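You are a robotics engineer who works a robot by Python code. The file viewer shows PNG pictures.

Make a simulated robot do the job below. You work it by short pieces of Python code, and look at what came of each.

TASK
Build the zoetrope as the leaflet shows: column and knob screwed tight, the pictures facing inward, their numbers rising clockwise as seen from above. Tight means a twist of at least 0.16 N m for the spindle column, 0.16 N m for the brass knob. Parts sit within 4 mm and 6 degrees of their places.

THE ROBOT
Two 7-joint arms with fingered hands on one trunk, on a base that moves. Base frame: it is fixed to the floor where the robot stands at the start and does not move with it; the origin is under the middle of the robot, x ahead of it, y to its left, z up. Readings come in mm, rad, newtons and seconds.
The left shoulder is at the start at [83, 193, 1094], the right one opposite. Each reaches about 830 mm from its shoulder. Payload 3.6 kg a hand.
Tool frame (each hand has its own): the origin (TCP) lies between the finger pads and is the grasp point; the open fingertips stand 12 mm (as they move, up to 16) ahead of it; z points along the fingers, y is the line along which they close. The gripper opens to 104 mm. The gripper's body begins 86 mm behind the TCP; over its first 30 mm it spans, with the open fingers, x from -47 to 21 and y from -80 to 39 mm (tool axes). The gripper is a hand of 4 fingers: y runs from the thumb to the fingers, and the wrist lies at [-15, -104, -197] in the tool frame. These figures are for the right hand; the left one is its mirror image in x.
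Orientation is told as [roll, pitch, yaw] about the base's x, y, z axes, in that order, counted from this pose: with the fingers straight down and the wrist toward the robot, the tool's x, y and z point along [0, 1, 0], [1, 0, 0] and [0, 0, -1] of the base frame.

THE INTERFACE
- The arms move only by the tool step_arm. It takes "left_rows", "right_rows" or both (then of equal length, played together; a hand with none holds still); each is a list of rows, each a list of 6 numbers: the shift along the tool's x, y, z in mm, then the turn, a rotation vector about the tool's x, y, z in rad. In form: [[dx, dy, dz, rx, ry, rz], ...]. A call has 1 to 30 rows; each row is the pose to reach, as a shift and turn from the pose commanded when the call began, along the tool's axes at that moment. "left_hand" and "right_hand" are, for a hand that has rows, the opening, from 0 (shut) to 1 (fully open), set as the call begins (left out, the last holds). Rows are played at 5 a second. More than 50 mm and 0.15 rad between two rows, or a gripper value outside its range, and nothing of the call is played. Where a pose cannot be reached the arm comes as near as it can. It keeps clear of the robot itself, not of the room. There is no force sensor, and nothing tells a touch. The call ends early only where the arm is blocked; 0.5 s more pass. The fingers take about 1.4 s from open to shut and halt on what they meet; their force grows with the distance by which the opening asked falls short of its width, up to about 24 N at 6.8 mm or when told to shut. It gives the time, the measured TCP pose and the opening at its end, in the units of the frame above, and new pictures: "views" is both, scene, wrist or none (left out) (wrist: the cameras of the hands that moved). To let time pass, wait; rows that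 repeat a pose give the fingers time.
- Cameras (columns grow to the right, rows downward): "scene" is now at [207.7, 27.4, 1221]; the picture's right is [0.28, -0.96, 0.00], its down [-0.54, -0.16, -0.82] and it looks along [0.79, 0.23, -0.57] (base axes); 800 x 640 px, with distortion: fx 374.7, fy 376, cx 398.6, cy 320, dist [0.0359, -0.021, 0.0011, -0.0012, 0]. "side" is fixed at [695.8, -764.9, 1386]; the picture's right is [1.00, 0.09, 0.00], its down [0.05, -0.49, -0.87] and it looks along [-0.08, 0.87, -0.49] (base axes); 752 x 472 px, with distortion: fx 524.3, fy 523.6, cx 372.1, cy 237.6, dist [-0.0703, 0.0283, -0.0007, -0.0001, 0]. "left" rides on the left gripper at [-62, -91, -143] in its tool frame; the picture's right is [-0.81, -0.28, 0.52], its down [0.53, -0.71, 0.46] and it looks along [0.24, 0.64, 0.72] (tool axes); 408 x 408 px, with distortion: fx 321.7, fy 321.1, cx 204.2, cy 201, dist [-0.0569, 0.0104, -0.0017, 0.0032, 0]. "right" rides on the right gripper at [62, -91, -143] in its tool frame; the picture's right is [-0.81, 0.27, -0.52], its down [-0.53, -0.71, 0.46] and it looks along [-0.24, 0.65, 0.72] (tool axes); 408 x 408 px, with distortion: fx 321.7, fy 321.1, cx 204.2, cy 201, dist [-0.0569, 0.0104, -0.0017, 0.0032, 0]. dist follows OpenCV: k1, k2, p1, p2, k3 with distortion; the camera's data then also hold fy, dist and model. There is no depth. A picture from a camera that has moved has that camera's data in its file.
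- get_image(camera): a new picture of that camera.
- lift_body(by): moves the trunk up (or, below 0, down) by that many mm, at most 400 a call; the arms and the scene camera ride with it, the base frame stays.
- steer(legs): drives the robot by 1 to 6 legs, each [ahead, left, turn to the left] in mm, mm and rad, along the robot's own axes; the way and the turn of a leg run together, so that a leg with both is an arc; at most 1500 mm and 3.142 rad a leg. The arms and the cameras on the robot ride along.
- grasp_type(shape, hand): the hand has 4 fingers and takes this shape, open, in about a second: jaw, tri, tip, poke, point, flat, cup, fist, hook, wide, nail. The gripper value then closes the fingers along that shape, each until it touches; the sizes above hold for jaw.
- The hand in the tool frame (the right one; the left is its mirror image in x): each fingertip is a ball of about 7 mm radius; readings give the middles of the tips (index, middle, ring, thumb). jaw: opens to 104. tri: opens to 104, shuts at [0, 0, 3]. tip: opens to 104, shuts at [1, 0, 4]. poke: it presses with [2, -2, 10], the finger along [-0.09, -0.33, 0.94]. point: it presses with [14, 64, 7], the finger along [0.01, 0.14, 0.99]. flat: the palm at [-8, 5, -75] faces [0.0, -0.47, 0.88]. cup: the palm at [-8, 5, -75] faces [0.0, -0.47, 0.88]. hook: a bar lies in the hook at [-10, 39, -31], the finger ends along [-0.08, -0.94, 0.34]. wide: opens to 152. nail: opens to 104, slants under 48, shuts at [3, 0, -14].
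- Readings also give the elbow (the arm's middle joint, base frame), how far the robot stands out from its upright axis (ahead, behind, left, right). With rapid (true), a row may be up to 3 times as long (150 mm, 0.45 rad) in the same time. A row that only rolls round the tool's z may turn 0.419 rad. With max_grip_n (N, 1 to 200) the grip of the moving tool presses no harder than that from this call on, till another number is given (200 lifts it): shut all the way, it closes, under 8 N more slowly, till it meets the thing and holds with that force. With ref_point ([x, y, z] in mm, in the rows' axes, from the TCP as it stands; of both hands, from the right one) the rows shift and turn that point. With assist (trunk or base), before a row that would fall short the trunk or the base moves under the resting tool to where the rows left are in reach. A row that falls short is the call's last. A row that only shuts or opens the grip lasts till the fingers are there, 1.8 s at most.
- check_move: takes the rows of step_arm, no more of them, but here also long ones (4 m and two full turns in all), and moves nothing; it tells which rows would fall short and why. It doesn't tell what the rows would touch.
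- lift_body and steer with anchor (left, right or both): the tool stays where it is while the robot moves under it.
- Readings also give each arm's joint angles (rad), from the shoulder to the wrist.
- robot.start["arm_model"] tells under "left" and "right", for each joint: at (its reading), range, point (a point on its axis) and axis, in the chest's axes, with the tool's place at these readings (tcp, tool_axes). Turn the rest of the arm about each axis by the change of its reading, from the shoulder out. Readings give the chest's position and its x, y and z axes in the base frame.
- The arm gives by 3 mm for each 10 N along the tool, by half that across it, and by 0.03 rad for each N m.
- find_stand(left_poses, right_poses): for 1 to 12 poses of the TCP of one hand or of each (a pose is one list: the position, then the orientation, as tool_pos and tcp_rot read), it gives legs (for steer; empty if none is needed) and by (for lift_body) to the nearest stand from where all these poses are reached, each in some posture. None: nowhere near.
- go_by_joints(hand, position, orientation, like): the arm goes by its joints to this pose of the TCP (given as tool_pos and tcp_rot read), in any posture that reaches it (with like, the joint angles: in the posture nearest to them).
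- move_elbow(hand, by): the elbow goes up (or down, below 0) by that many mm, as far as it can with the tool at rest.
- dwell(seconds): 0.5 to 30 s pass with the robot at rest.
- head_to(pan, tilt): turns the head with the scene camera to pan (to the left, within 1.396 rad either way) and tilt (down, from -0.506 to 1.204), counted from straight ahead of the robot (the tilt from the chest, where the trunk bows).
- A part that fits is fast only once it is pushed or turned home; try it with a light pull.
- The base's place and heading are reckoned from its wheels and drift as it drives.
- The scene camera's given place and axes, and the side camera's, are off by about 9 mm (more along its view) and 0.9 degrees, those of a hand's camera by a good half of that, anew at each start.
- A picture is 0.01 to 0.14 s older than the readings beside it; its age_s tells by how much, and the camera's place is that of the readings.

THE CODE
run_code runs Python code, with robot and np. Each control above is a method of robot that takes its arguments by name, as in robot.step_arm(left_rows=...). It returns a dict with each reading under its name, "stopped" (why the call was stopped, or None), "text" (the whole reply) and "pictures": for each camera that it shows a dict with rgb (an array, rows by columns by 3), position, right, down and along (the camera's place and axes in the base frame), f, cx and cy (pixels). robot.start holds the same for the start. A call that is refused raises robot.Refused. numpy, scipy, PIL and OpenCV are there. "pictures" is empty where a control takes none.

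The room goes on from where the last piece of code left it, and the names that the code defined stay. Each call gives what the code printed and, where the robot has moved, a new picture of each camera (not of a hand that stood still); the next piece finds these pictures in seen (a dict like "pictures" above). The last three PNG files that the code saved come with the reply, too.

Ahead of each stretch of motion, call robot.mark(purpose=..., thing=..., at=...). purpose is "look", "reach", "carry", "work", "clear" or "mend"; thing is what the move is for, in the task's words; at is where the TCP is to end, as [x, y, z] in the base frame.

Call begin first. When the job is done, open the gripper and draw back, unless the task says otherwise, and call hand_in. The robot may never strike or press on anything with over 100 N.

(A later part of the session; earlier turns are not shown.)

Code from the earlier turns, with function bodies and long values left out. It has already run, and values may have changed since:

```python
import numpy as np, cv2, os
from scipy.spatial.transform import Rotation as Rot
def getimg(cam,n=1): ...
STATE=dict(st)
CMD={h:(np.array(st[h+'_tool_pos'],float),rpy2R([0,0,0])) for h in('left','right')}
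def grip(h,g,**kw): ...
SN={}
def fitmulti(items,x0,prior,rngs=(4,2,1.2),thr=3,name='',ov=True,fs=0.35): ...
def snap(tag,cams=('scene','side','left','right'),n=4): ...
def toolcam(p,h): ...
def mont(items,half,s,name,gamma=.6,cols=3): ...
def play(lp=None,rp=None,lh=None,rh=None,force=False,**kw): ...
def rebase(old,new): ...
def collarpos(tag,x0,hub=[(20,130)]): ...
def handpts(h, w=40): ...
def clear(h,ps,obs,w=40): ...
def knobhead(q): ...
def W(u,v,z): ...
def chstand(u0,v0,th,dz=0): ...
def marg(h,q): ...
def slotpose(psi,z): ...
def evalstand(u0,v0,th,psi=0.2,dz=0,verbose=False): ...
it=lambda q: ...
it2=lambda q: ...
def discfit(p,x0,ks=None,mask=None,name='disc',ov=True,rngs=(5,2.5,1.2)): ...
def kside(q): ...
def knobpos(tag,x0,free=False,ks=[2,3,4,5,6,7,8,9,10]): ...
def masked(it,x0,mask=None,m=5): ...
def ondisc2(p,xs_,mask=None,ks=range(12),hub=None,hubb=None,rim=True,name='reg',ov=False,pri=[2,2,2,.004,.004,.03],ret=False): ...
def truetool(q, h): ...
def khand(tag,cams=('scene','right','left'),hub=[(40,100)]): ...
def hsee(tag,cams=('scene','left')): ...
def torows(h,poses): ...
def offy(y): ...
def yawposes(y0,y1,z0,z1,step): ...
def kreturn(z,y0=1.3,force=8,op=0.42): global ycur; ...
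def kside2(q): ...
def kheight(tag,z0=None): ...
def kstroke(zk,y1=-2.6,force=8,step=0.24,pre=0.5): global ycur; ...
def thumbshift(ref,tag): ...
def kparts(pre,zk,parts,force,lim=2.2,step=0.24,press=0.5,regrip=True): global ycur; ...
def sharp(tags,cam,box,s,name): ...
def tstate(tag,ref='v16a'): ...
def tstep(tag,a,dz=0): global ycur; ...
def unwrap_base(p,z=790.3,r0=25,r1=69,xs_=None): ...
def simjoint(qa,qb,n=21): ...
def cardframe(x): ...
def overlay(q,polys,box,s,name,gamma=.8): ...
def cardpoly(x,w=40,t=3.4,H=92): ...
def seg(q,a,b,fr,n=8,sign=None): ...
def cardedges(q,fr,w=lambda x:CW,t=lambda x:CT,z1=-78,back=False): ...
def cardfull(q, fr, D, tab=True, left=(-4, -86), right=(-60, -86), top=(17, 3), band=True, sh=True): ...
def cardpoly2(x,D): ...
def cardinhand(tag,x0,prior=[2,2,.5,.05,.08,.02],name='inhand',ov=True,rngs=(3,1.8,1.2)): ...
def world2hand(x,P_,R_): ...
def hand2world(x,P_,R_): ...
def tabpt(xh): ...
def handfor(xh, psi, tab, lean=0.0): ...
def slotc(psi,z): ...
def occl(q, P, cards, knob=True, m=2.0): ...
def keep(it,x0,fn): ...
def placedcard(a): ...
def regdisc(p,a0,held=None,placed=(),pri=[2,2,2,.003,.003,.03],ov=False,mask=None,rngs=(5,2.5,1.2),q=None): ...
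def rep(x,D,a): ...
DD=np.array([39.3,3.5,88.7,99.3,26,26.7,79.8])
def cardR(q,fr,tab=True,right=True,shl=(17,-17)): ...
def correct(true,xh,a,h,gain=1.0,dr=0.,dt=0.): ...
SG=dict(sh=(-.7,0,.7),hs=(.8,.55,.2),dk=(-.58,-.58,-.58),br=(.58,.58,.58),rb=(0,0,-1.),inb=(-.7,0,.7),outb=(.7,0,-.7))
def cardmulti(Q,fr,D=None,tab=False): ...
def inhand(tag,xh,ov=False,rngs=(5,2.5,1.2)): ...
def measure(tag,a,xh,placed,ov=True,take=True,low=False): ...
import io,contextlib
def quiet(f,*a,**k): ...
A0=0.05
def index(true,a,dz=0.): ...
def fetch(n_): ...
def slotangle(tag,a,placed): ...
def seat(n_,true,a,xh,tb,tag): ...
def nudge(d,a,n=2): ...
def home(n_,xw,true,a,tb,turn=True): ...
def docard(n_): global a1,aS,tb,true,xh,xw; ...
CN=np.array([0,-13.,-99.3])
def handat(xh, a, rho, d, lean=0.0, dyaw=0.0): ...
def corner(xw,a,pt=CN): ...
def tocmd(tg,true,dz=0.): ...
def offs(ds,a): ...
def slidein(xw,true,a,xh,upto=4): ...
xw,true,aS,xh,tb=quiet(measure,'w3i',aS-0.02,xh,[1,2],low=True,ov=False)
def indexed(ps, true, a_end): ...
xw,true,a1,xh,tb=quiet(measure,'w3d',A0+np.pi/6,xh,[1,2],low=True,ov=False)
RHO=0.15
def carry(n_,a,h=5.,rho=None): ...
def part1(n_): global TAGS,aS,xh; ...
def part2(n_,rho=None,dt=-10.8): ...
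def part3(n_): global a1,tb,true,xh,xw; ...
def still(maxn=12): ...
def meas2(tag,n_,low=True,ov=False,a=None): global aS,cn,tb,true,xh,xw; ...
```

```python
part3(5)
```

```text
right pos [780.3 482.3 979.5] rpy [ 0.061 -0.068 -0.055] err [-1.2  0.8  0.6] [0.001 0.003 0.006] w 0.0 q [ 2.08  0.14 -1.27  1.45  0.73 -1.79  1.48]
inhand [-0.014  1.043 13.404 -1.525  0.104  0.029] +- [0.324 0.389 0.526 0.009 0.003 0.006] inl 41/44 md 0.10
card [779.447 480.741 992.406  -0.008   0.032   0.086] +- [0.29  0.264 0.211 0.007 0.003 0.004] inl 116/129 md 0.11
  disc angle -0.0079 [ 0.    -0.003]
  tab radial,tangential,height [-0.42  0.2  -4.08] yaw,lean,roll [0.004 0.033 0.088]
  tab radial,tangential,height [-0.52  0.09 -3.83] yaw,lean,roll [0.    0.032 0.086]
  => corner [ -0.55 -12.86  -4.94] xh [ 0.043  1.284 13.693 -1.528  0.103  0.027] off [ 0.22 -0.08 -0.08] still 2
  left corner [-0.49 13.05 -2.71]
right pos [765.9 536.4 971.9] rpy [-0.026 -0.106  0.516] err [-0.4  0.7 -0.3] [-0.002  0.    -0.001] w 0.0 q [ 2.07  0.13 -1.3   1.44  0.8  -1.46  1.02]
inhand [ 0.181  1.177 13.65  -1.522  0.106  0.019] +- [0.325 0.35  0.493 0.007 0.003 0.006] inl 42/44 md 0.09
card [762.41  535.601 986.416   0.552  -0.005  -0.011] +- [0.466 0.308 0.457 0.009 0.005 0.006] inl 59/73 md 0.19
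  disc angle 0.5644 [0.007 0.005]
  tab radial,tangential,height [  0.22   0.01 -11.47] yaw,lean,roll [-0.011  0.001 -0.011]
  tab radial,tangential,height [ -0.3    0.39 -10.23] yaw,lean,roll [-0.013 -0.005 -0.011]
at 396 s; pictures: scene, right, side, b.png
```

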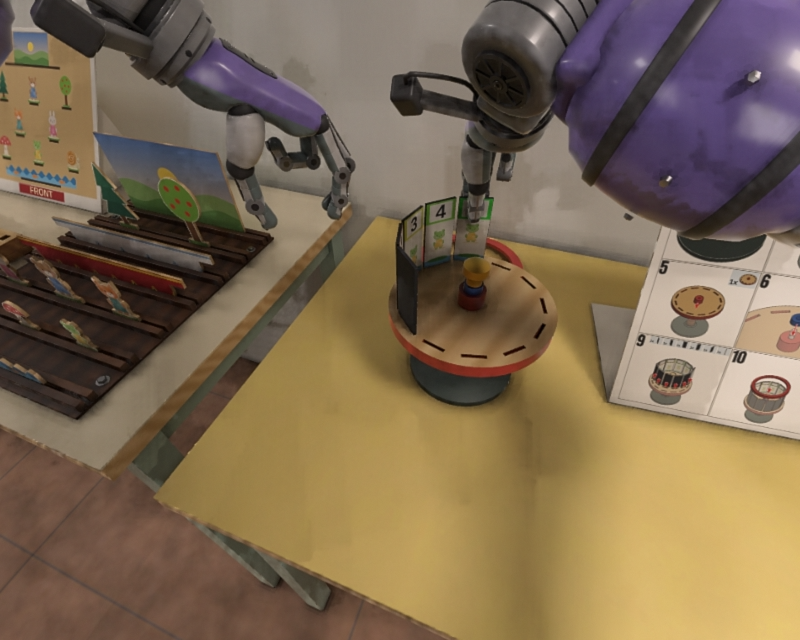

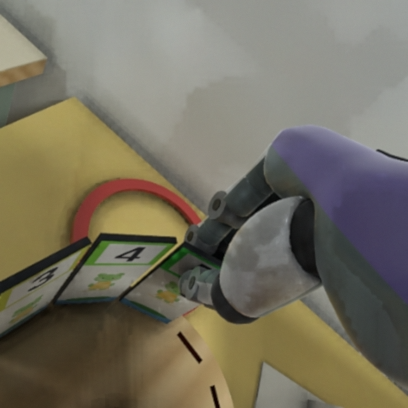

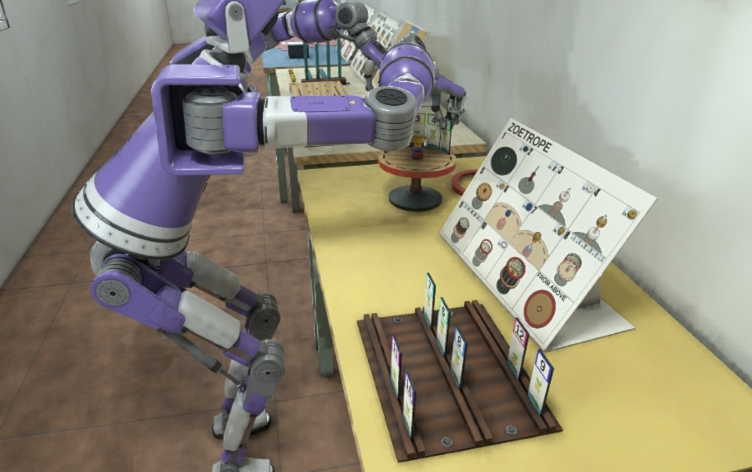

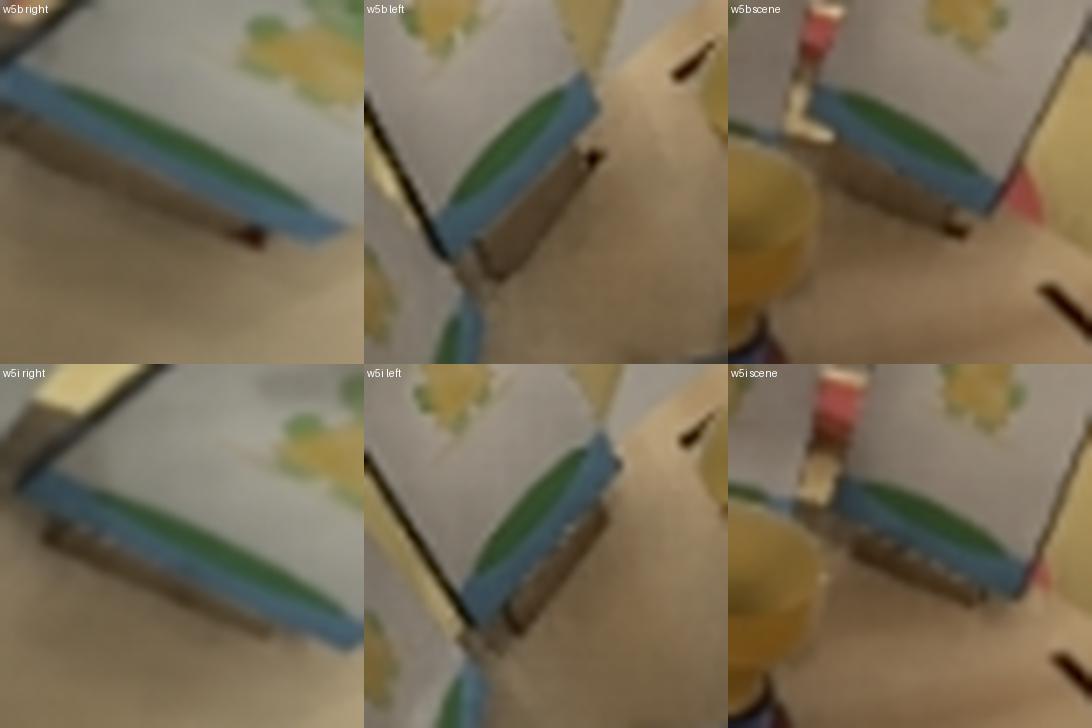

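```python
import re
def bestinhand(tag):
    best=None
    for z,y in((17.3,0),(15.3,0.8),(13.3,1.6),(11,2)):
        for yw,ro in((-1.58,0.003),(-1.47,0.05),(-1.67,-0.03)):
            b=io.StringIO()
            with contextlib.redirect_stdout(b): x=inhand(tag,np.array([0.3,y,z,yw,0.08,ro]))
            m=re.search(r'inl (\d+)/(\d+) md ([\d.]+)',b.getvalue());sc=int(m[1])-20*float(m[3])
            if best is None or sc>best[0]: best=(sc,x)
    return best[1]
def part1(n_,rho=None):
    global xh,aS,TAGS
    tag='w%d'%n_;pl=list(range(1,n_));TAGS=[]
    play(rp=fetch(n_),rh=0.28);snap(tag+'r')
    qh=toolcam(SN[tag+'r']['right'],'right');w,t,Hb,Ht,wt,Hd,Hs=DD;f=-t/2
    its=[seg(qh,(f,w/2,-29),(f,w/2,-77),cardframe,14)+(SG['br'],),seg(qh,(f,17,-Hd),(f,-12,-Hd),cardframe,10)+(SG['dk'],),seg(qh,(f,18.6,-Hs),(f,16.5,-Hs),cardframe,2)+(SG['hs'],)]
    x=fitmulti(its,[0,0,17.3,-1.571,0.065,0],[3,3,.5,.02,.02,.005],rngs=(6,3,1.2),name='  in rack',ov=False);assert np.abs(x[:2]).max()<4
    aS=slotangle(tag+'r',a1-np.pi/6,pl)
    grip('right',0,max_grip_n=15);assert STATE['right_width']<4
    play(rp=carry(n_,aS,h=7.,rho=rho));print('  ',STATE['right_fingertips'])
    snap('tmp',('right',));xh=bestinhand('tmp')
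    meas2(tag+'a',n_,low=False,ov=True)
def still(maxn=6):
    prev=None
    for i in range(maxn):
        g=cv2.GaussianBlur(getimg('right',1)['rgb'].astype(np.float32).mean(2),(0,0),1.5);g/=g.mean()/120
        if prev is not None and np.abs(g-prev).max()<8 and i>=2: return i
        prev=g
    return -1
part1(6);part2(6,dt=-11.2)
```

```text
rows 22 {'leaf': 95, 'cards': 37, 'wall': 228}
right pos [ 748.4 -100.7  866. ] rpy [ 0.    -0.066  0.304] err [-1.4 -0.7 -2.5] [ 0.    -0.001  0.   ] w 31.9 q [ 1.74  1.9  -1.44  1.9   1.59 -0.58  0.03]
  in rack [-0.438 -2.017 17.372 -1.568  0.071  0.002] +- [0.394 0.577 0.844 0.013 0.007 0.006] inl 26/26 md 0.02
  slot angle [0.039 0.037]
right pos [ 749.4 -100.8  868. ] rpy [-0.001 -0.066  0.302] err [-0.4 -0.8 -0.5] [-0.001 -0.001 -0.002] w 2.0 q [ 1.74  1.9  -1.44  1.9   1.59 -0.58  0.03]
rows 19 {'leaf': np.float64(74.6), 'rack': np.float64(31.7), 'drum': np.float64(5.9)} {'leaf': 86, 'wall': 234}
right pos [778.  480.7 985.8] rpy [ 0.15  -0.081  0.035] err [-1.  -0.8 -1.6] [ 0.003 -0.    -0.   ] w 1.1 q [ 2.02  0.21 -1.21  1.56  0.71 -1.71  1.45]
   [[8.1, 5.8, 4.2], [-9.8, 4.4, 3.9], [-26.5, -4.0, -64.2], [-0.1, -7.8, 1.8]]
inhand [-1.456 -2.163 13.37  -1.705  0.095 -0.004] +- [0.325 0.437 0.494 0.009 0.004 0.006] inl 41/44 md 0.09
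card [ 777.086  479.421 1003.137   -0.075    0.02     0.155] +- [0.272 0.246 0.21  0.007 0.002 0.005] inl 119/129 md 0.10
  disc angle 0.0383 [ 0.001 -0.001]
  tab radial,tangential,height [0.9  1.35 4.21] yaw,lean,roll [-0.118  0.033  0.153]
  tab radial,tangential,height [-0.54  1.77  7.69] yaw,lean,roll [-0.113  0.021  0.154]
  => corner [ -2.04 -10.99   5.69] xh [-0.535  0.198 16.96  -1.698  0.083 -0.002] off [-0.48  1.02 -0.86] still 2
right pos [778.1 479.8 979.8] rpy [ 0.14  -0.098  0.152] err [-1.  -2.2  0.1] [-0.     0.002  0.002] w 1.5 q [ 2.    0.26 -1.21  1.6   0.72 -1.63  1.36]
inhand [-0.706  0.41  16.917 -1.699  0.082 -0.014] +- [0.304 0.395 0.497 0.008 0.003 0.005] inl 40/44 md 0.05
card [776.823 478.711 997.114   0.042  -0.      0.138] +- [0.275 0.233 0.218 0.006 0.002 0.004] inl 114/129 md 0.09
  disc angle 0.0335 [-0.004 -0.005]
  tab radial,tangential,height [-0.38 -0.37  0.98] yaw,lean,roll [0.006 0.001 0.136]
  tab radial,tangential,height [-0.59 -0.27  1.41] yaw,lean,roll [ 0.009 -0.     0.138]
  => corner [ -0.48 -13.14  -0.38] xh [-0.679  0.694 17.355 -1.696  0.081 -0.012] off [-0.44  0.1   0.44] still 2
right pos [778.6 479.3 980.3] rpy [ 0.14  -0.098  0.152] err [-0.9 -2.7  0.6] [-0.     0.002  0.002] w 0.6 q [ 2.    0.26 -1.21  1.6   0.72 -1.63  1.36]
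inhand [-0.955  0.769 17.286 -1.672  0.079 -0.005] +- [0.309 0.402 0.515 0.008 0.003 0.006] inl 40/44 md 0.07
card [777.226 477.869 997.129   0.061  -0.006   0.143] +- [0.337 0.252 0.219 0.006 0.003 0.004] inl 120/129 md 0.10
  disc angle 0.0344 [0.002 0.   ]
  tab radial,tangential,height [-0.14 -0.6   1.94] yaw,lean,roll [ 0.03  -0.006  0.144]
  tab radial,tangential,height [ 0.05 -0.7   1.5 ] yaw,lean,roll [ 0.027 -0.006  0.143]
  => corner [  0.41 -13.56  -0.36] xh [-1.096  0.67  16.853 -1.675  0.079 -0.006] off [-0.55 -0.42  1.01] still 2
right pos [778.  479.9 980. ] rpy [ 0.14  -0.098  0.152] err [-1.  -2.1  0.3] [-0.     0.002  0.002] w 0.2 q [ 2.    0.26 -1.21  1.6   0.72 -1.63  1.36]
inhand [-0.966  0.521 16.79  -1.671  0.078 -0.011] +- [0.307 0.399 0.51  0.008 0.003 0.005] inl 41/44 md 0.08
card [776.89  478.365 996.799   0.063  -0.007   0.138] +- [0.309 0.244 0.218 0.006 0.003 0.004] inl 120/129 md 0.10
  disc angle 0.0309 [-0.003 -0.004]
  tab radial,tangential,height [-0.29 -0.4   1.33] yaw,lean,roll [ 0.034 -0.006  0.138]
  tab radial,tangential,height [-0.19 -0.44  1.09] yaw,lean,roll [ 0.032 -0.007  0.138]
  => corner [  0.24 -13.31  -0.69] xh [-1.052  0.482 16.556 -1.672  0.078 -0.011] off [-0.57 -0.02  0.95] still 2
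right pos [777.9 480.1 980. ] rpy [ 0.14  -0.098  0.152] err [-0.8 -1.9  0.3] [-0.     0.002  0.002] w 0.2 q [ 2.    0.26 -1.21  1.6   0.71 -1.63  1.36]
inhand [-1.048  0.369 16.537 -1.671  0.078 -0.011] +- [0.296 0.388 0.486 0.008 0.003 0.005] inl 41/44 md 0.07
card [776.465 478.446 996.868   0.068  -0.009   0.139] +- [0.285 0.236 0.218 0.006 0.003 0.004] inl 121/129 md 0.10
  disc angle 0.0318 [0.001 0.   ]
  tab radial,tangential,height [-0.23 -0.36  0.72] yaw,lean,roll [ 0.034 -0.007  0.138]
  tab radial,tangential,height [-0.43 -0.29  1.18] yaw,lean,roll [ 0.036 -0.009  0.139]
  => corner [  0.04 -13.15  -0.62] xh [-0.971  0.726 17.007 -1.669  0.076 -0.009] off [-0.37  0.1   0.59] still 2
at 412 s; pictures: scene, right, side, a.png, b.png
```

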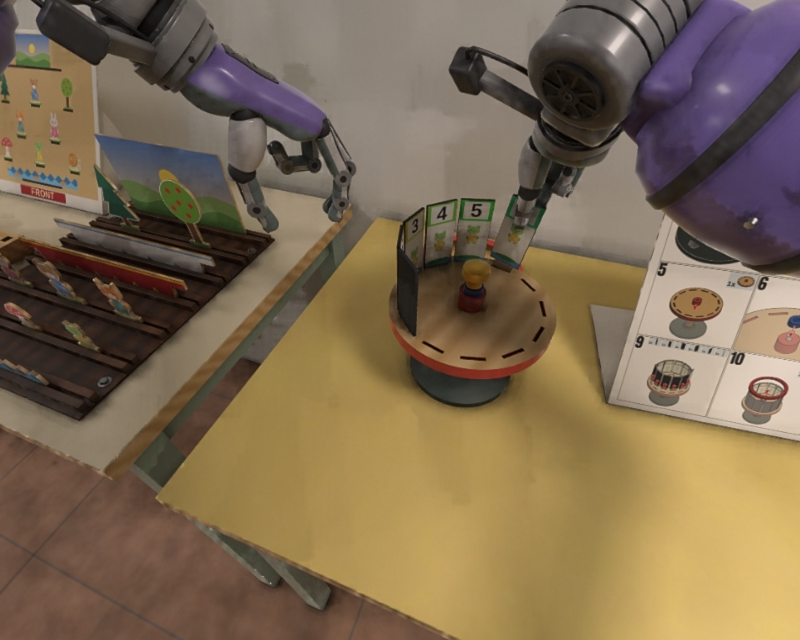

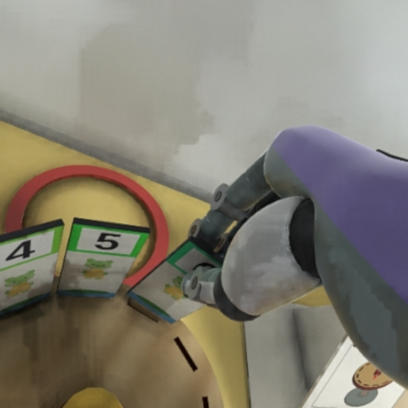

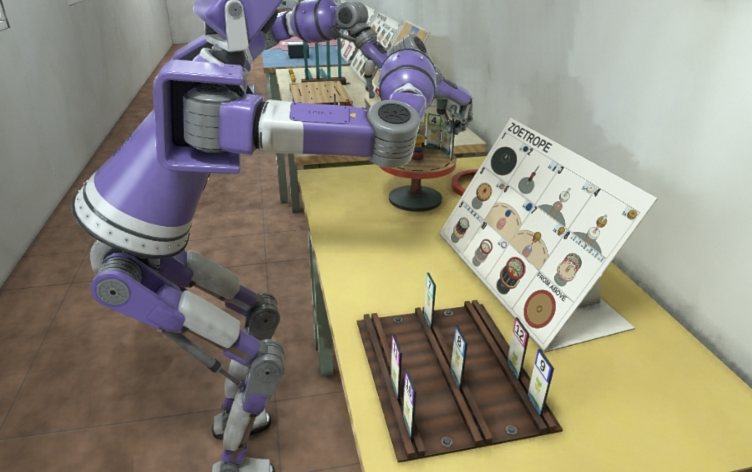

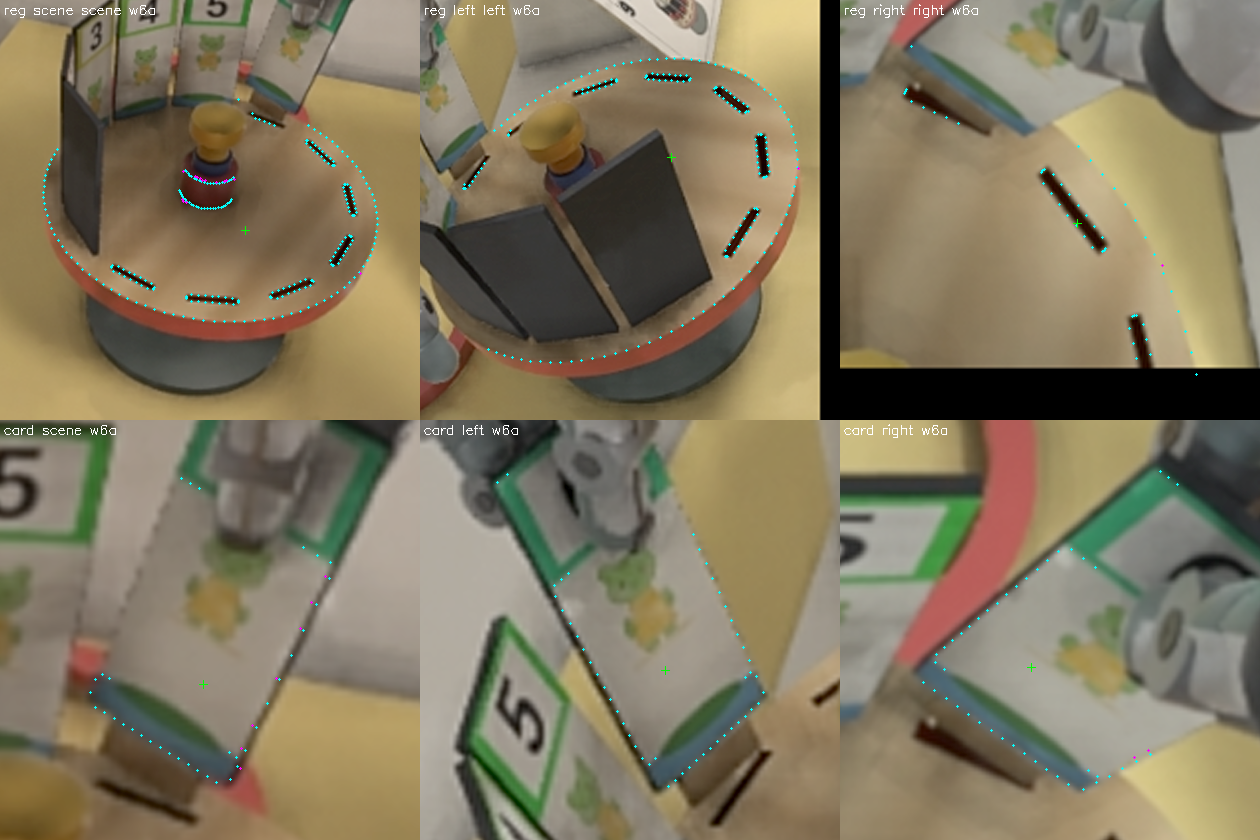

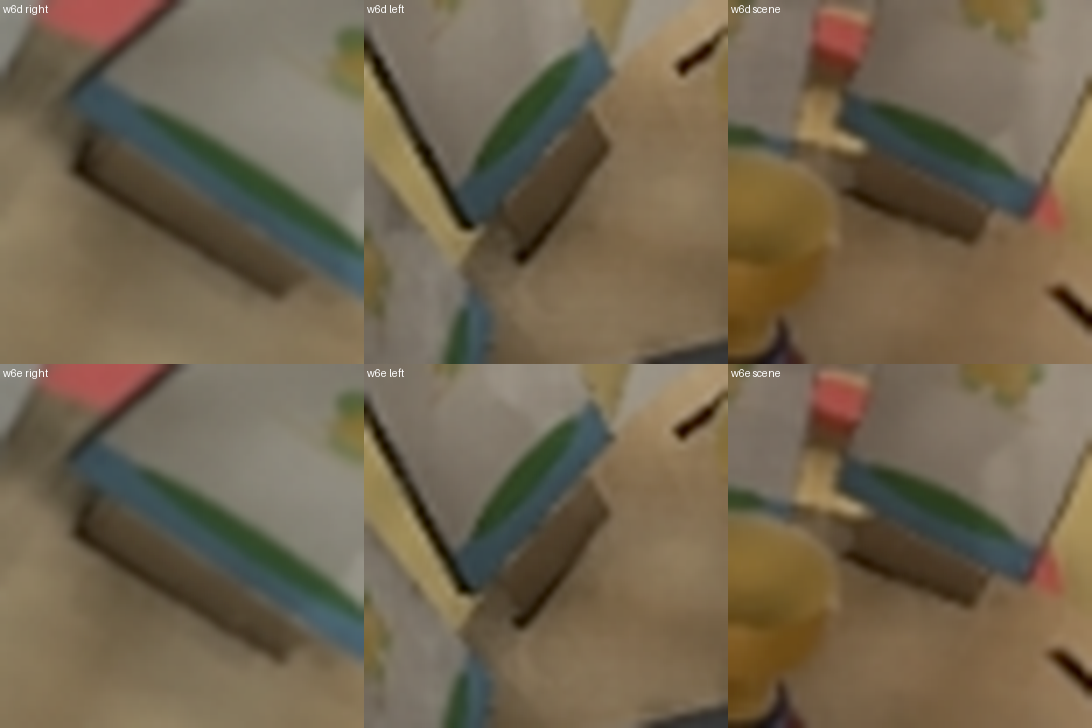

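```python
def peck(n_,tag,rho=None,dt=-10.4):
    rho=RHO if rho is None else rho
    tg=lambda d:tocmd(handat(xh,aS,rho,d),true,dz=0.8)
    play(rp=[tg([cn[0],cn[1]+0.3*(dt-cn[1]),0.9]),tg([-0.15,dt,0.9]),tg([-0.15,dt,-0.7]),tg([-0.15,dt,-2.3])]);meas2(tag,n_)
def part2(n_,rho=None,dt=-10.4):
    rho=RHO if rho is None else rho;tag='w%d'%n_
    assert abs(cn[0])<7 and abs(cn[1]+12.5)<7 and 1<cn[2]<11 and abs(xw[3]-aS)<0.2
    tg=lambda h_:tocmd(handat(xh,aS,rho,[-0.1,dt,h_]),true)
    play(rp=[tg(max(2.5,cn[2]-2)),tg(1.5),tg(-0.6),tg(-2.2)]);meas2(tag+'b',n_)
    if not(cn[2]<-1.2 and abs(cn[0])<0.9):
        s=-np.sign(cn[0]+0.1);m=abs(cn[0]+0.1)
        if cn[1]<-12.5: peck(n_,tag+'c',rho,dt)
        elif 0.4<m<3: play(rp=offs([(s*m,0,1.0),(s*(m+1.1),0,1.0),(s*(m+1.3),0,0.6),(s*m,0,0.0)],aS));meas2(tag+'c',n_)
    mont([(t_,c_,slotc(aS,903)) for t_ in TAGS[-2:] for c_ in('right','left','scene')],26,7,'b.png',gamma=.8)
peck(6,'w6f')
mont([(t_,c_,slotc(aS,903)) for t_ in TAGS[-1:] for c_ in('right','left','scene')],26,7,'b.png',gamma=.8)
if cn[2]<-1.2 and abs(cn[0])<0.9: part3(6)
```

```text
right pos [778.5 484.3 980.1] rpy [ 0.151 -0.094  0.113] err [-0.8  0.5  1.2] [-0.001 -0.002  0.   ] w 0.0 q [ 2.01  0.24 -1.22  1.59  0.72 -1.64  1.4 ]
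inhand [ 1.223 -1.769 17.02  -1.501  0.124 -0.039] +- [0.534 0.487 0.5   0.009 0.005 0.009] inl 21/44 md 0.09
card [777.538 479.55  997.682   0.209  -0.017   0.136] +- [0.415 0.591 0.257 0.008 0.004 0.009] inl 89/129 md 0.14
  disc angle 0.0275 [-0.004 -0.005]
  tab radial,tangential,height [-1.47  0.8   3.32] yaw,lean,roll [0.17  0.018 0.103]
  tab radial,tangential,height [-0.44  0.97  1.97] yaw,lean,roll [ 0.181 -0.017  0.136]
  => corner [  1.91 -11.7    0.2 ] xh [-2.466  0.4   16.006 -1.485  0.09  -0.004] off [-0.43  0.74  3.47] still 2
at 414 s; pictures: scene, side, b.png
```

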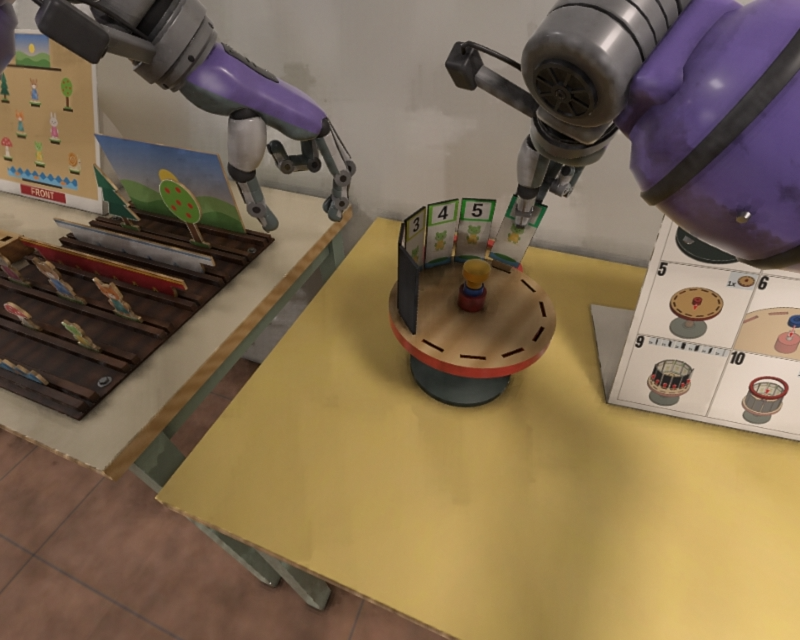

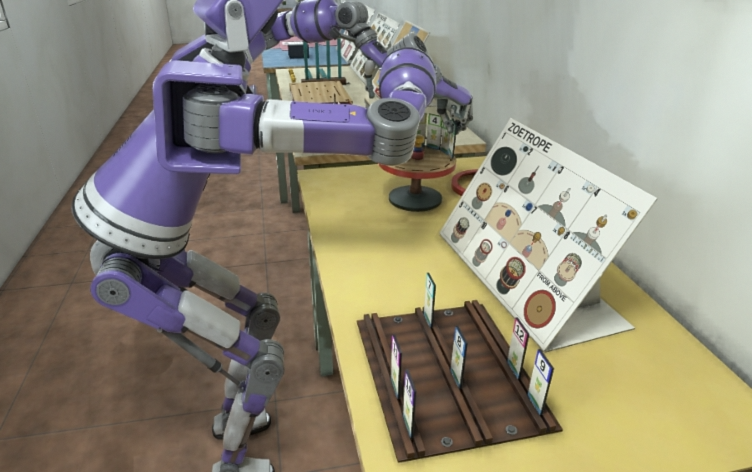

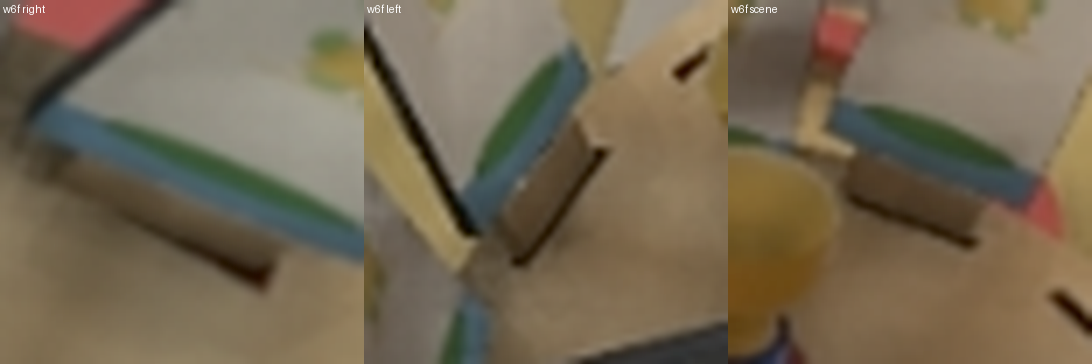

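```python
xh=bestinhand('w6f');print(xh);r=quiet(measure,'w6f',aS,xh,[1,2,3,4,5],low=True,ov=False,take=False);xw,true,aS,xh,tb=r;cn=corner(xw,aS);print(cn,xh)
p,R=CMD['right'];tg=tocmd(handat(xh,aS,RHO,[0,-10.4,2.0]),true,dz=2.5)
play(rp=[(p+np.array([0,0,4.]),R),((p+np.array([0,0,4.5])+tg[0])/2,Rot.from_rotvec(Rot.from_matrix(tg[1]@R.T).as_rotvec()/2).as_matrix()@R),tg],max_grip_n=200)
snap('tmp',('right',));xh=bestinhand('tmp');meas2('w6g',6,low=True,ov=True);print(STATE['right_fingertips'])
```

```text
[-4.333 -1.772 13.377 -1.476  0.103  0.018]
inhand [-4.516 -1.764 13.432 -1.475  0.103  0.021] +- [0.35  0.374 0.506 0.008 0.003 0.007] inl 41/44 md 0.09
card [778.251 478.647 997.374   0.216  -0.013   0.15 ] +- [0.343 0.28  0.274 0.008 0.003 0.005] inl 96/129 md 0.21
  disc angle 0.0274 [ 0.001 -0.001]
  tab radial,tangential,height [ 0.37  1.59 -0.33] yaw,lean,roll [ 0.193 -0.006  0.16 ]
  tab radial,tangential,height [-0.49  1.29  1.85] yaw,lean,roll [ 0.188 -0.013  0.15 ]
[  1.941 -11.33   -0.094] [-3.485 -0.176 15.792 -1.479  0.095  0.011]
right pos [779.  483.9 983. ] rpy [ 0.149 -0.08  -0.074] err [-0.1 -0.8 -0.4] [-0.001 -0.001  0.001] w 0.0 q [ 2.02  0.17 -1.23  1.52  0.68 -1.77  1.54]
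inhand [15.376 -0.412 13.328 -1.563  0.131 -0.233] +- [0.518 0.561 0.498 0.01  0.007 0.013] inl 24/44 md 0.07
card [778.363 479.765 999.646   0.053   0.037   0.127] +- [0.29  0.461 0.208 0.006 0.003 0.007] inl 107/112 md 0.10
  disc angle 0.0268 [ 0.    -0.001]
  tab radial,tangential,height [-2.56 -1.95  2.99] yaw,lean,roll [-0.073  0.048 -0.085]
  tab radial,tangential,height [-2.78  0.07  3.86] yaw,lean,roll [0.026 0.037 0.127]
  => corner [ -2.51 -12.83   2.22] xh [-2.929 -0.725 16.535 -1.462  0.134 -0.012] off [0.19 0.35 0.28] still 2
[[8.5, 3.4, 3.5], [-9.0, 5.5, 3.7], [-26.5, -4.0, -64.2], [-4.0, -7.2, 2.1]]
at 415 s; pictures: scene, right, side, a.png
```

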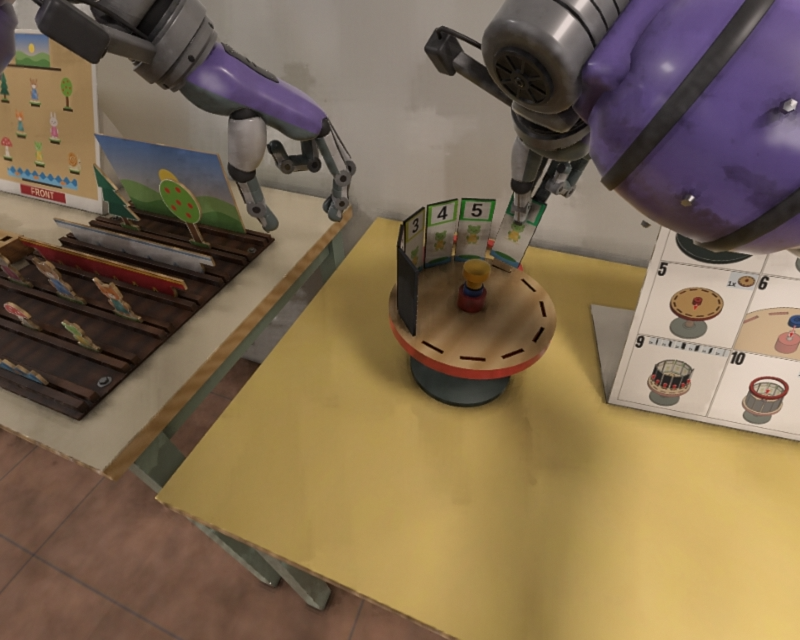

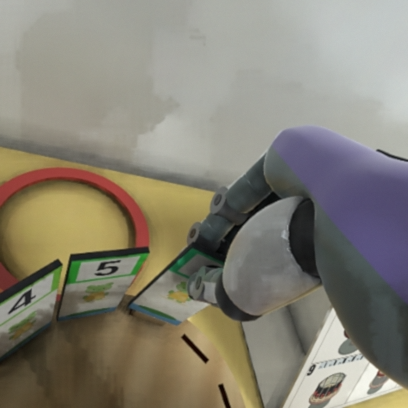

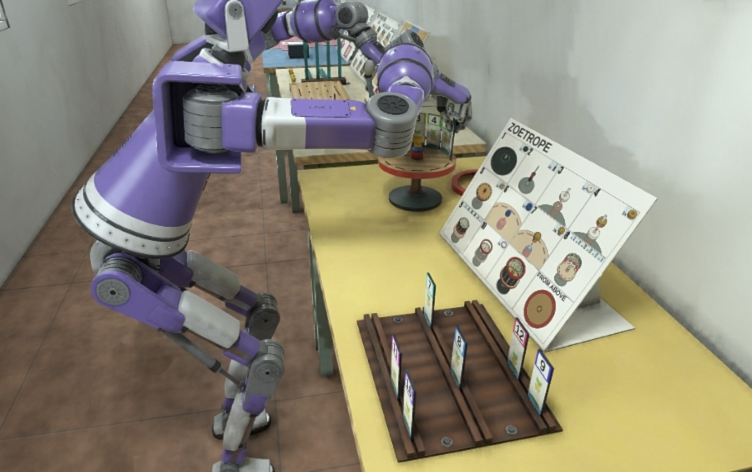

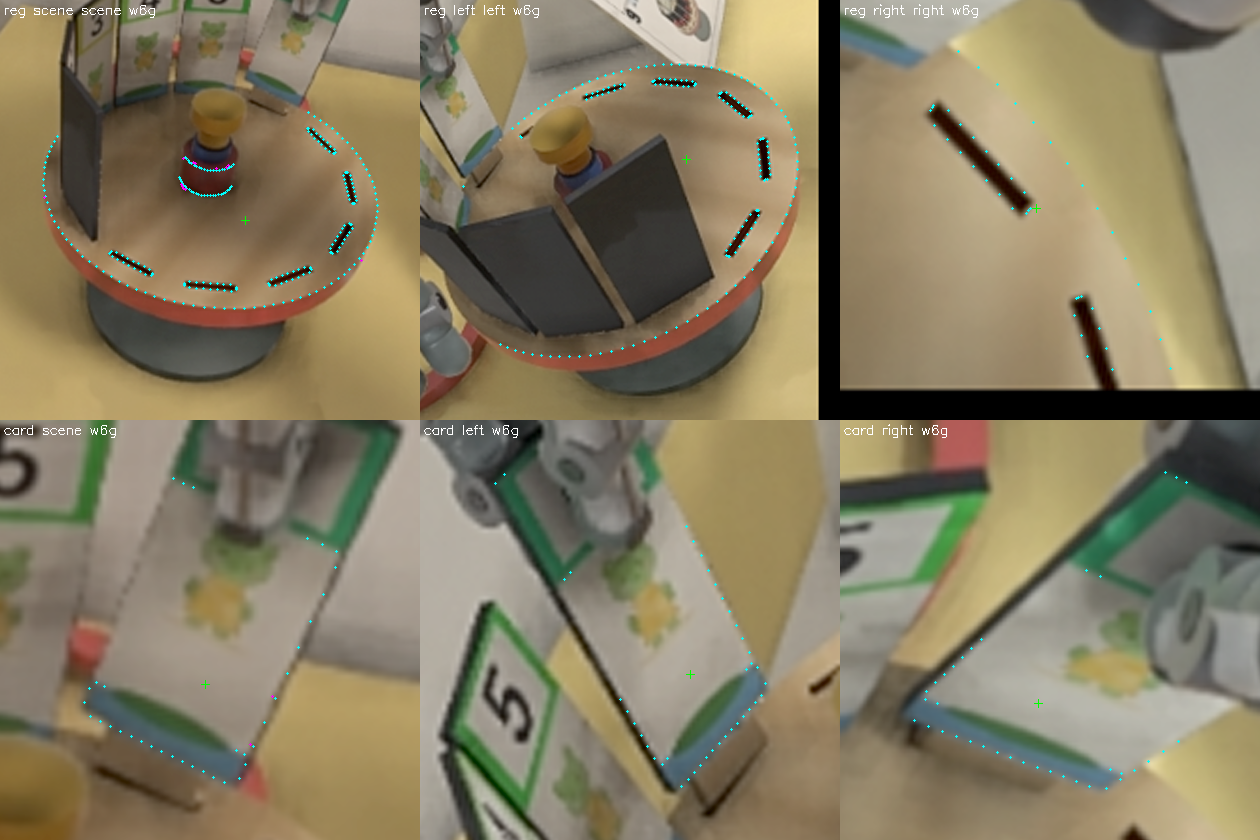

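```python
def bestinhand(tag):
    best=None
    for z,y in((17,0),(14,1.5)):
        for x_,yw,ro,le in((0.3,-1.58,0.003,0.08),(-0.5,-1.47,0.05,0.1),(-3,-1.47,0,0.12),(1.5,-1.67,-0.03,0.06),(-1,-1.69,0,0.08)):
            b=io.StringIO()
            with contextlib.redirect_stdout(b): x=inhand(tag,np.array([x_,y,z,yw,le,ro]))
            m=re.search(r'inl (\d+)/(\d+) md ([\d.]+)',b.getvalue());sc=int(m[1])-20*float(m[3])+(1.5 if z==17 else 0)-100*(abs(x[0])>7)
            if best is None or sc>best[0]: best=(sc,x)
    return best[1]
meas2('w6g',6)
part2(6)
if cn[2]<-1.2 and abs(cn[0])<0.9: part3(6)
```

```text
inhand [-3.223 -0.812 16.544 -1.457  0.135 -0.006] +- [0.313 0.34  0.481 0.006 0.003 0.005] inl 43/44 md 0.08
card [778.428 479.468 999.586   0.056   0.037   0.131] +- [0.258 0.244 0.198 0.005 0.002 0.004] inl 124/129 md 0.10
  disc angle 0.0269 [ 0.001 -0.001]
  tab radial,tangential,height [-2.78  0.31  3.93] yaw,lean,roll [0.031 0.037 0.132]
  tab radial,tangential,height [-2.77  0.18  3.85] yaw,lean,roll [0.029 0.037 0.131]
  => corner [ -2.46 -12.7    2.16] xh [-3.235 -0.792 16.489 -1.459  0.134 -0.008] off [0.2  0.35 0.31] still 2
right pos [778.6 485.6 978.3] rpy [ 0.173 -0.106 -0.103] err [ 0.1  0.3 -1. ] [-0.     0.007  0.004] w 0.0 q [ 2.01  0.17 -1.24  1.54  0.64 -1.78  1.59]
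inhand [-3.267 -0.815 16.479 -1.504  0.125 -0.009] +- [0.316 0.357 0.484 0.007 0.003 0.005] inl 43/44 md 0.08
card [776.917 479.431 995.857  -0.016   0.004   0.155] +- [0.268 0.248 0.221 0.006 0.002 0.004] inl 120/129 md 0.10
  disc angle 0.0244 [-0.002 -0.003]
  tab radial,tangential,height [ 0.31  2.78 -0.32] yaw,lean,roll [-0.041  0.006  0.155]
  tab radial,tangential,height [0.01 2.84 0.39] yaw,lean,roll [-0.041  0.004  0.155]
  => corner [-0.52 -9.99 -1.61] xh [-3.061 -0.336 17.239 -1.503  0.123 -0.01 ] off [ 0.4  -0.02  0.17] still 2
right pos [778.3 488.7 976.4] rpy [ 0.094 -0.122 -0.079] err [-0.5  1.5  0.9] [0.002 0.001 0.001] w 0.0 q [ 2.03  0.13 -1.27  1.49  0.64 -1.79  1.53]
inhand [-2.254 -0.417 17.129 -1.53   0.136 -0.035] +- [0.339 0.394 0.554 0.008 0.003 0.006] inl 42/44 md 0.09
card [777.431 484.417 992.959  -0.036   0.006   0.052] +- [0.317 0.273 0.234 0.006 0.003 0.005] inl 104/129 md 0.11
  disc angle -0.0069 [-0.012 -0.014]
  tab radial,tangential,height [ 0.02  0.49 -3.52] yaw,lean,roll [-0.024  0.009  0.054]
  tab radial,tangential,height [ 0.08  0.32 -3.56] yaw,lean,roll [-0.029  0.006  0.052]
  => corner [ -0.3  -12.66  -4.23] xh [-2.221 -0.24  17.122 -1.535  0.133 -0.038] off [0.76 0.89 0.73] still 3
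  left corner [ 0.46 13.29 -2.88]
right pos [762.8 537.4 968.6] rpy [ 0.039 -0.134  0.529] err [-0.7  0.2  0.6] [ 0.001 -0.002  0.005] w 0.0 q [ 2.02  0.17 -1.28  1.49  0.78 -1.4   1.05]
inhand [-1.603 -0.768 17.058 -1.593  0.134 -0.083] +- [0.302 0.37  0.499 0.007 0.004 0.005] inl 44/44 md 0.09
card [762.929 534.705 986.916   0.495  -0.011  -0.038] +- [0.599 0.553 0.465 0.009 0.006 0.008] inl 53/62 md 0.17
  disc angle 0.5215 [-0.037 -0.038]
  tab radial,tangential,height [  0.48  -0.11 -10.7 ] yaw,lean,roll [-0.021 -0.001 -0.041]
  tab radial,tangential,height [ 0.08  0.22 -9.66] yaw,lean,roll [-0.026 -0.011 -0.038]
at 420 s; pictures: scene, right, side, b.png
```

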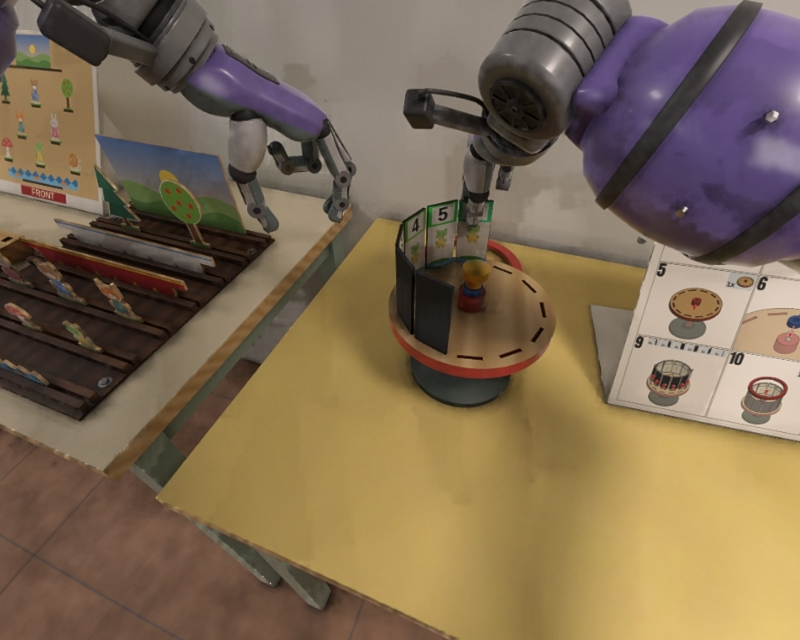

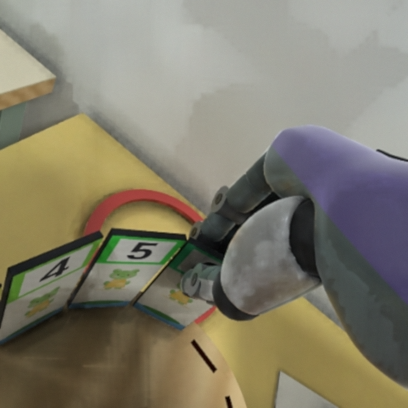

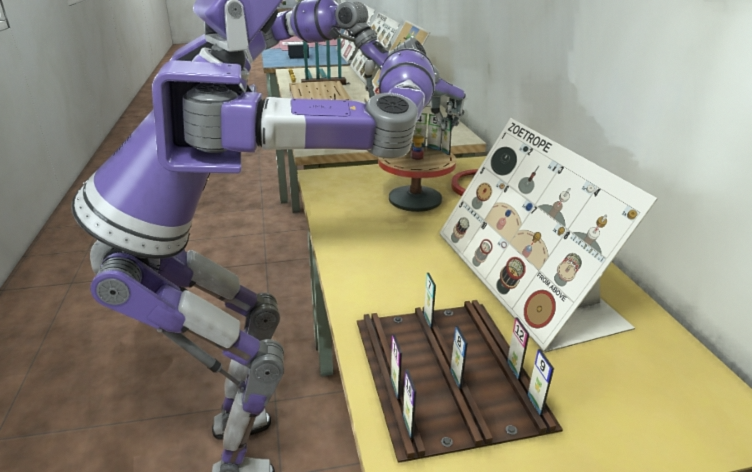

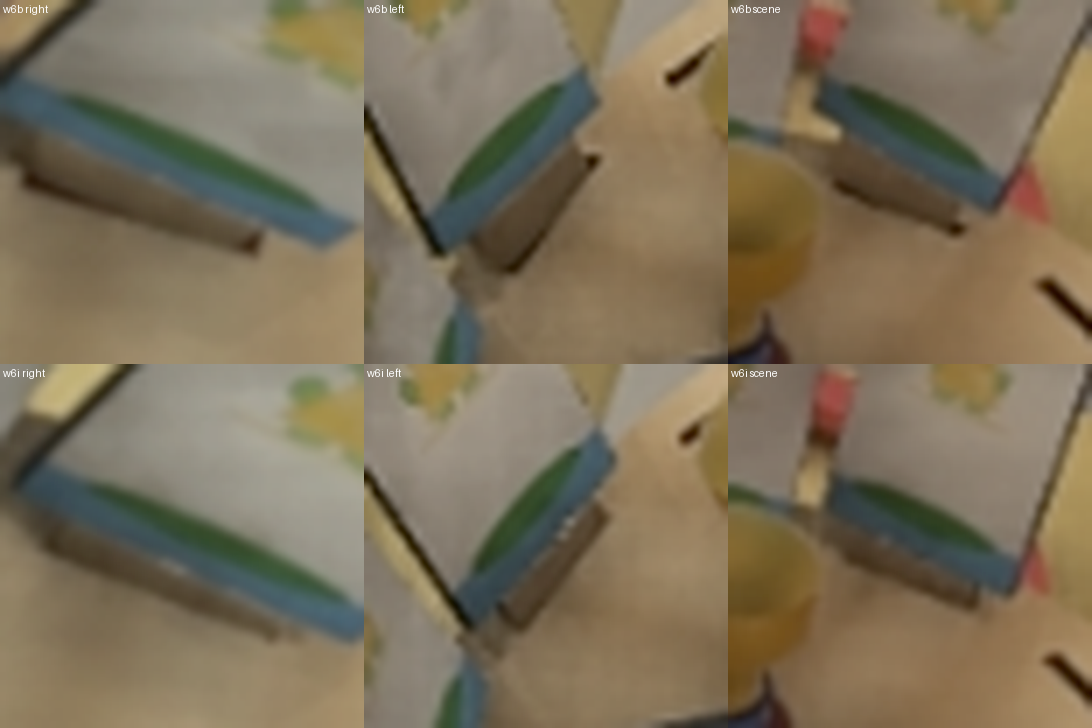

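```python
GRIPN=200
def part1(n_,rho=None):
    global xh,aS,TAGS
    tag='w%d'%n_;pl=list(range(1,n_));TAGS=[]
    play(rp=fetch(n_),rh=0.28);snap(tag+'r')
    qh=toolcam(SN[tag+'r']['right'],'right');w,t,Hb,Ht,wt,Hd,Hs=DD;f=-t/2
    its=[seg(qh,(f,w/2,-29),(f,w/2,-77),cardframe,14)+(SG['br'],),seg(qh,(f,17,-Hd),(f,-12,-Hd),cardframe,10)+(SG['dk'],),seg(qh,(f,18.6,-Hs),(f,16.5,-Hs),cardframe,2)+(SG['hs'],)]
    x=fitmulti(its,[0,0,17.3,-1.571,0.065,0],[3,3,.5,.02,.02,.005],rngs=(6,3,1.2),name='  in rack',ov=False);assert np.abs(x[:2]).max()<4
    aS=slotangle(tag+'r',a1-np.pi/6,pl)
    grip('right',0,max_grip_n=GRIPN);assert STATE['right_width']<4
    play(rp=carry(n_,aS,h=7.,rho=rho));print('  ',STATE['right_fingertips'])
    snap('tmp',('right',));xh=bestinhand('tmp')
    meas2(tag+'a',n_,low=False,ov=True)
part1(7)
```

```text
rows 21 {'leaf': 93, 'cards': 97, 'wall': 231}
right pos [727.5 -29.7 869. ] rpy [ 0.001 -0.068  0.306] err [-0.8  1.4  0.5] [ 0.002 -0.003  0.002] w 28.5 q [ 1.68  1.89 -1.38  2.14  1.25 -0.62  0.47]
  in rack [ 0.126 -0.198 17.323 -1.576  0.068  0.002] +- [0.367 0.553 0.825 0.012 0.007 0.006] inl 26/26 md 0.01
  slot angle [0.003 0.002]
right pos [727.6 -30.  868.6] rpy [ 0.001 -0.067  0.305] err [-0.7  1.1  0.1] [ 0.002 -0.002  0.001] w 0.1 q [ 1.68  1.89 -1.38  2.14  1.25 -0.62  0.47]
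rows 18 {'leaf': np.float64(74.8), 'rack': np.float64(104.6), 'drum': np.float64(5.9)} {'leaf': 86, 'wall': 235}
right pos [778.7 478.4 986.6] rpy [ 0.15  -0.079  0.002] err [ 0.1  0.  -0.8] [0.003 0.002 0.003] w 0.1 q [ 2.06  0.23 -1.26  1.57  0.75 -1.71  1.51]
   [[8.0, 3.6, 3.1], [-8.3, 3.3, 3.9], [-24.8, -5.1, -65.6], [0.2, -8.3, 2.3]]
inhand [-0.441 -0.061 16.848 -1.592  0.11  -0.008] +- [0.308 0.39  0.517 0.008 0.003 0.005] inl 41/44 md 0.07
card [ 776.468  475.186 1004.238    0.002    0.031    0.141] +- [0.257 0.221 0.196 0.006 0.002 0.004] inl 121/129 md 0.10
  disc angle 0.0020 [-0. -0.]
  tab radial,tangential,height [-3.35 -0.85  8.27] yaw,lean,roll [-0.003  0.032  0.142]
  tab radial,tangential,height [-3.5  -0.84  8.63] yaw,lean,roll [-0.     0.031  0.141]
  => corner [ -3.56 -13.71   6.79] xh [-0.275  0.14  17.214 -1.589  0.109 -0.009] off [-0.67 -0.37 -0.05] still 2
at 432 s; pictures: scene, right, side, a.png
```

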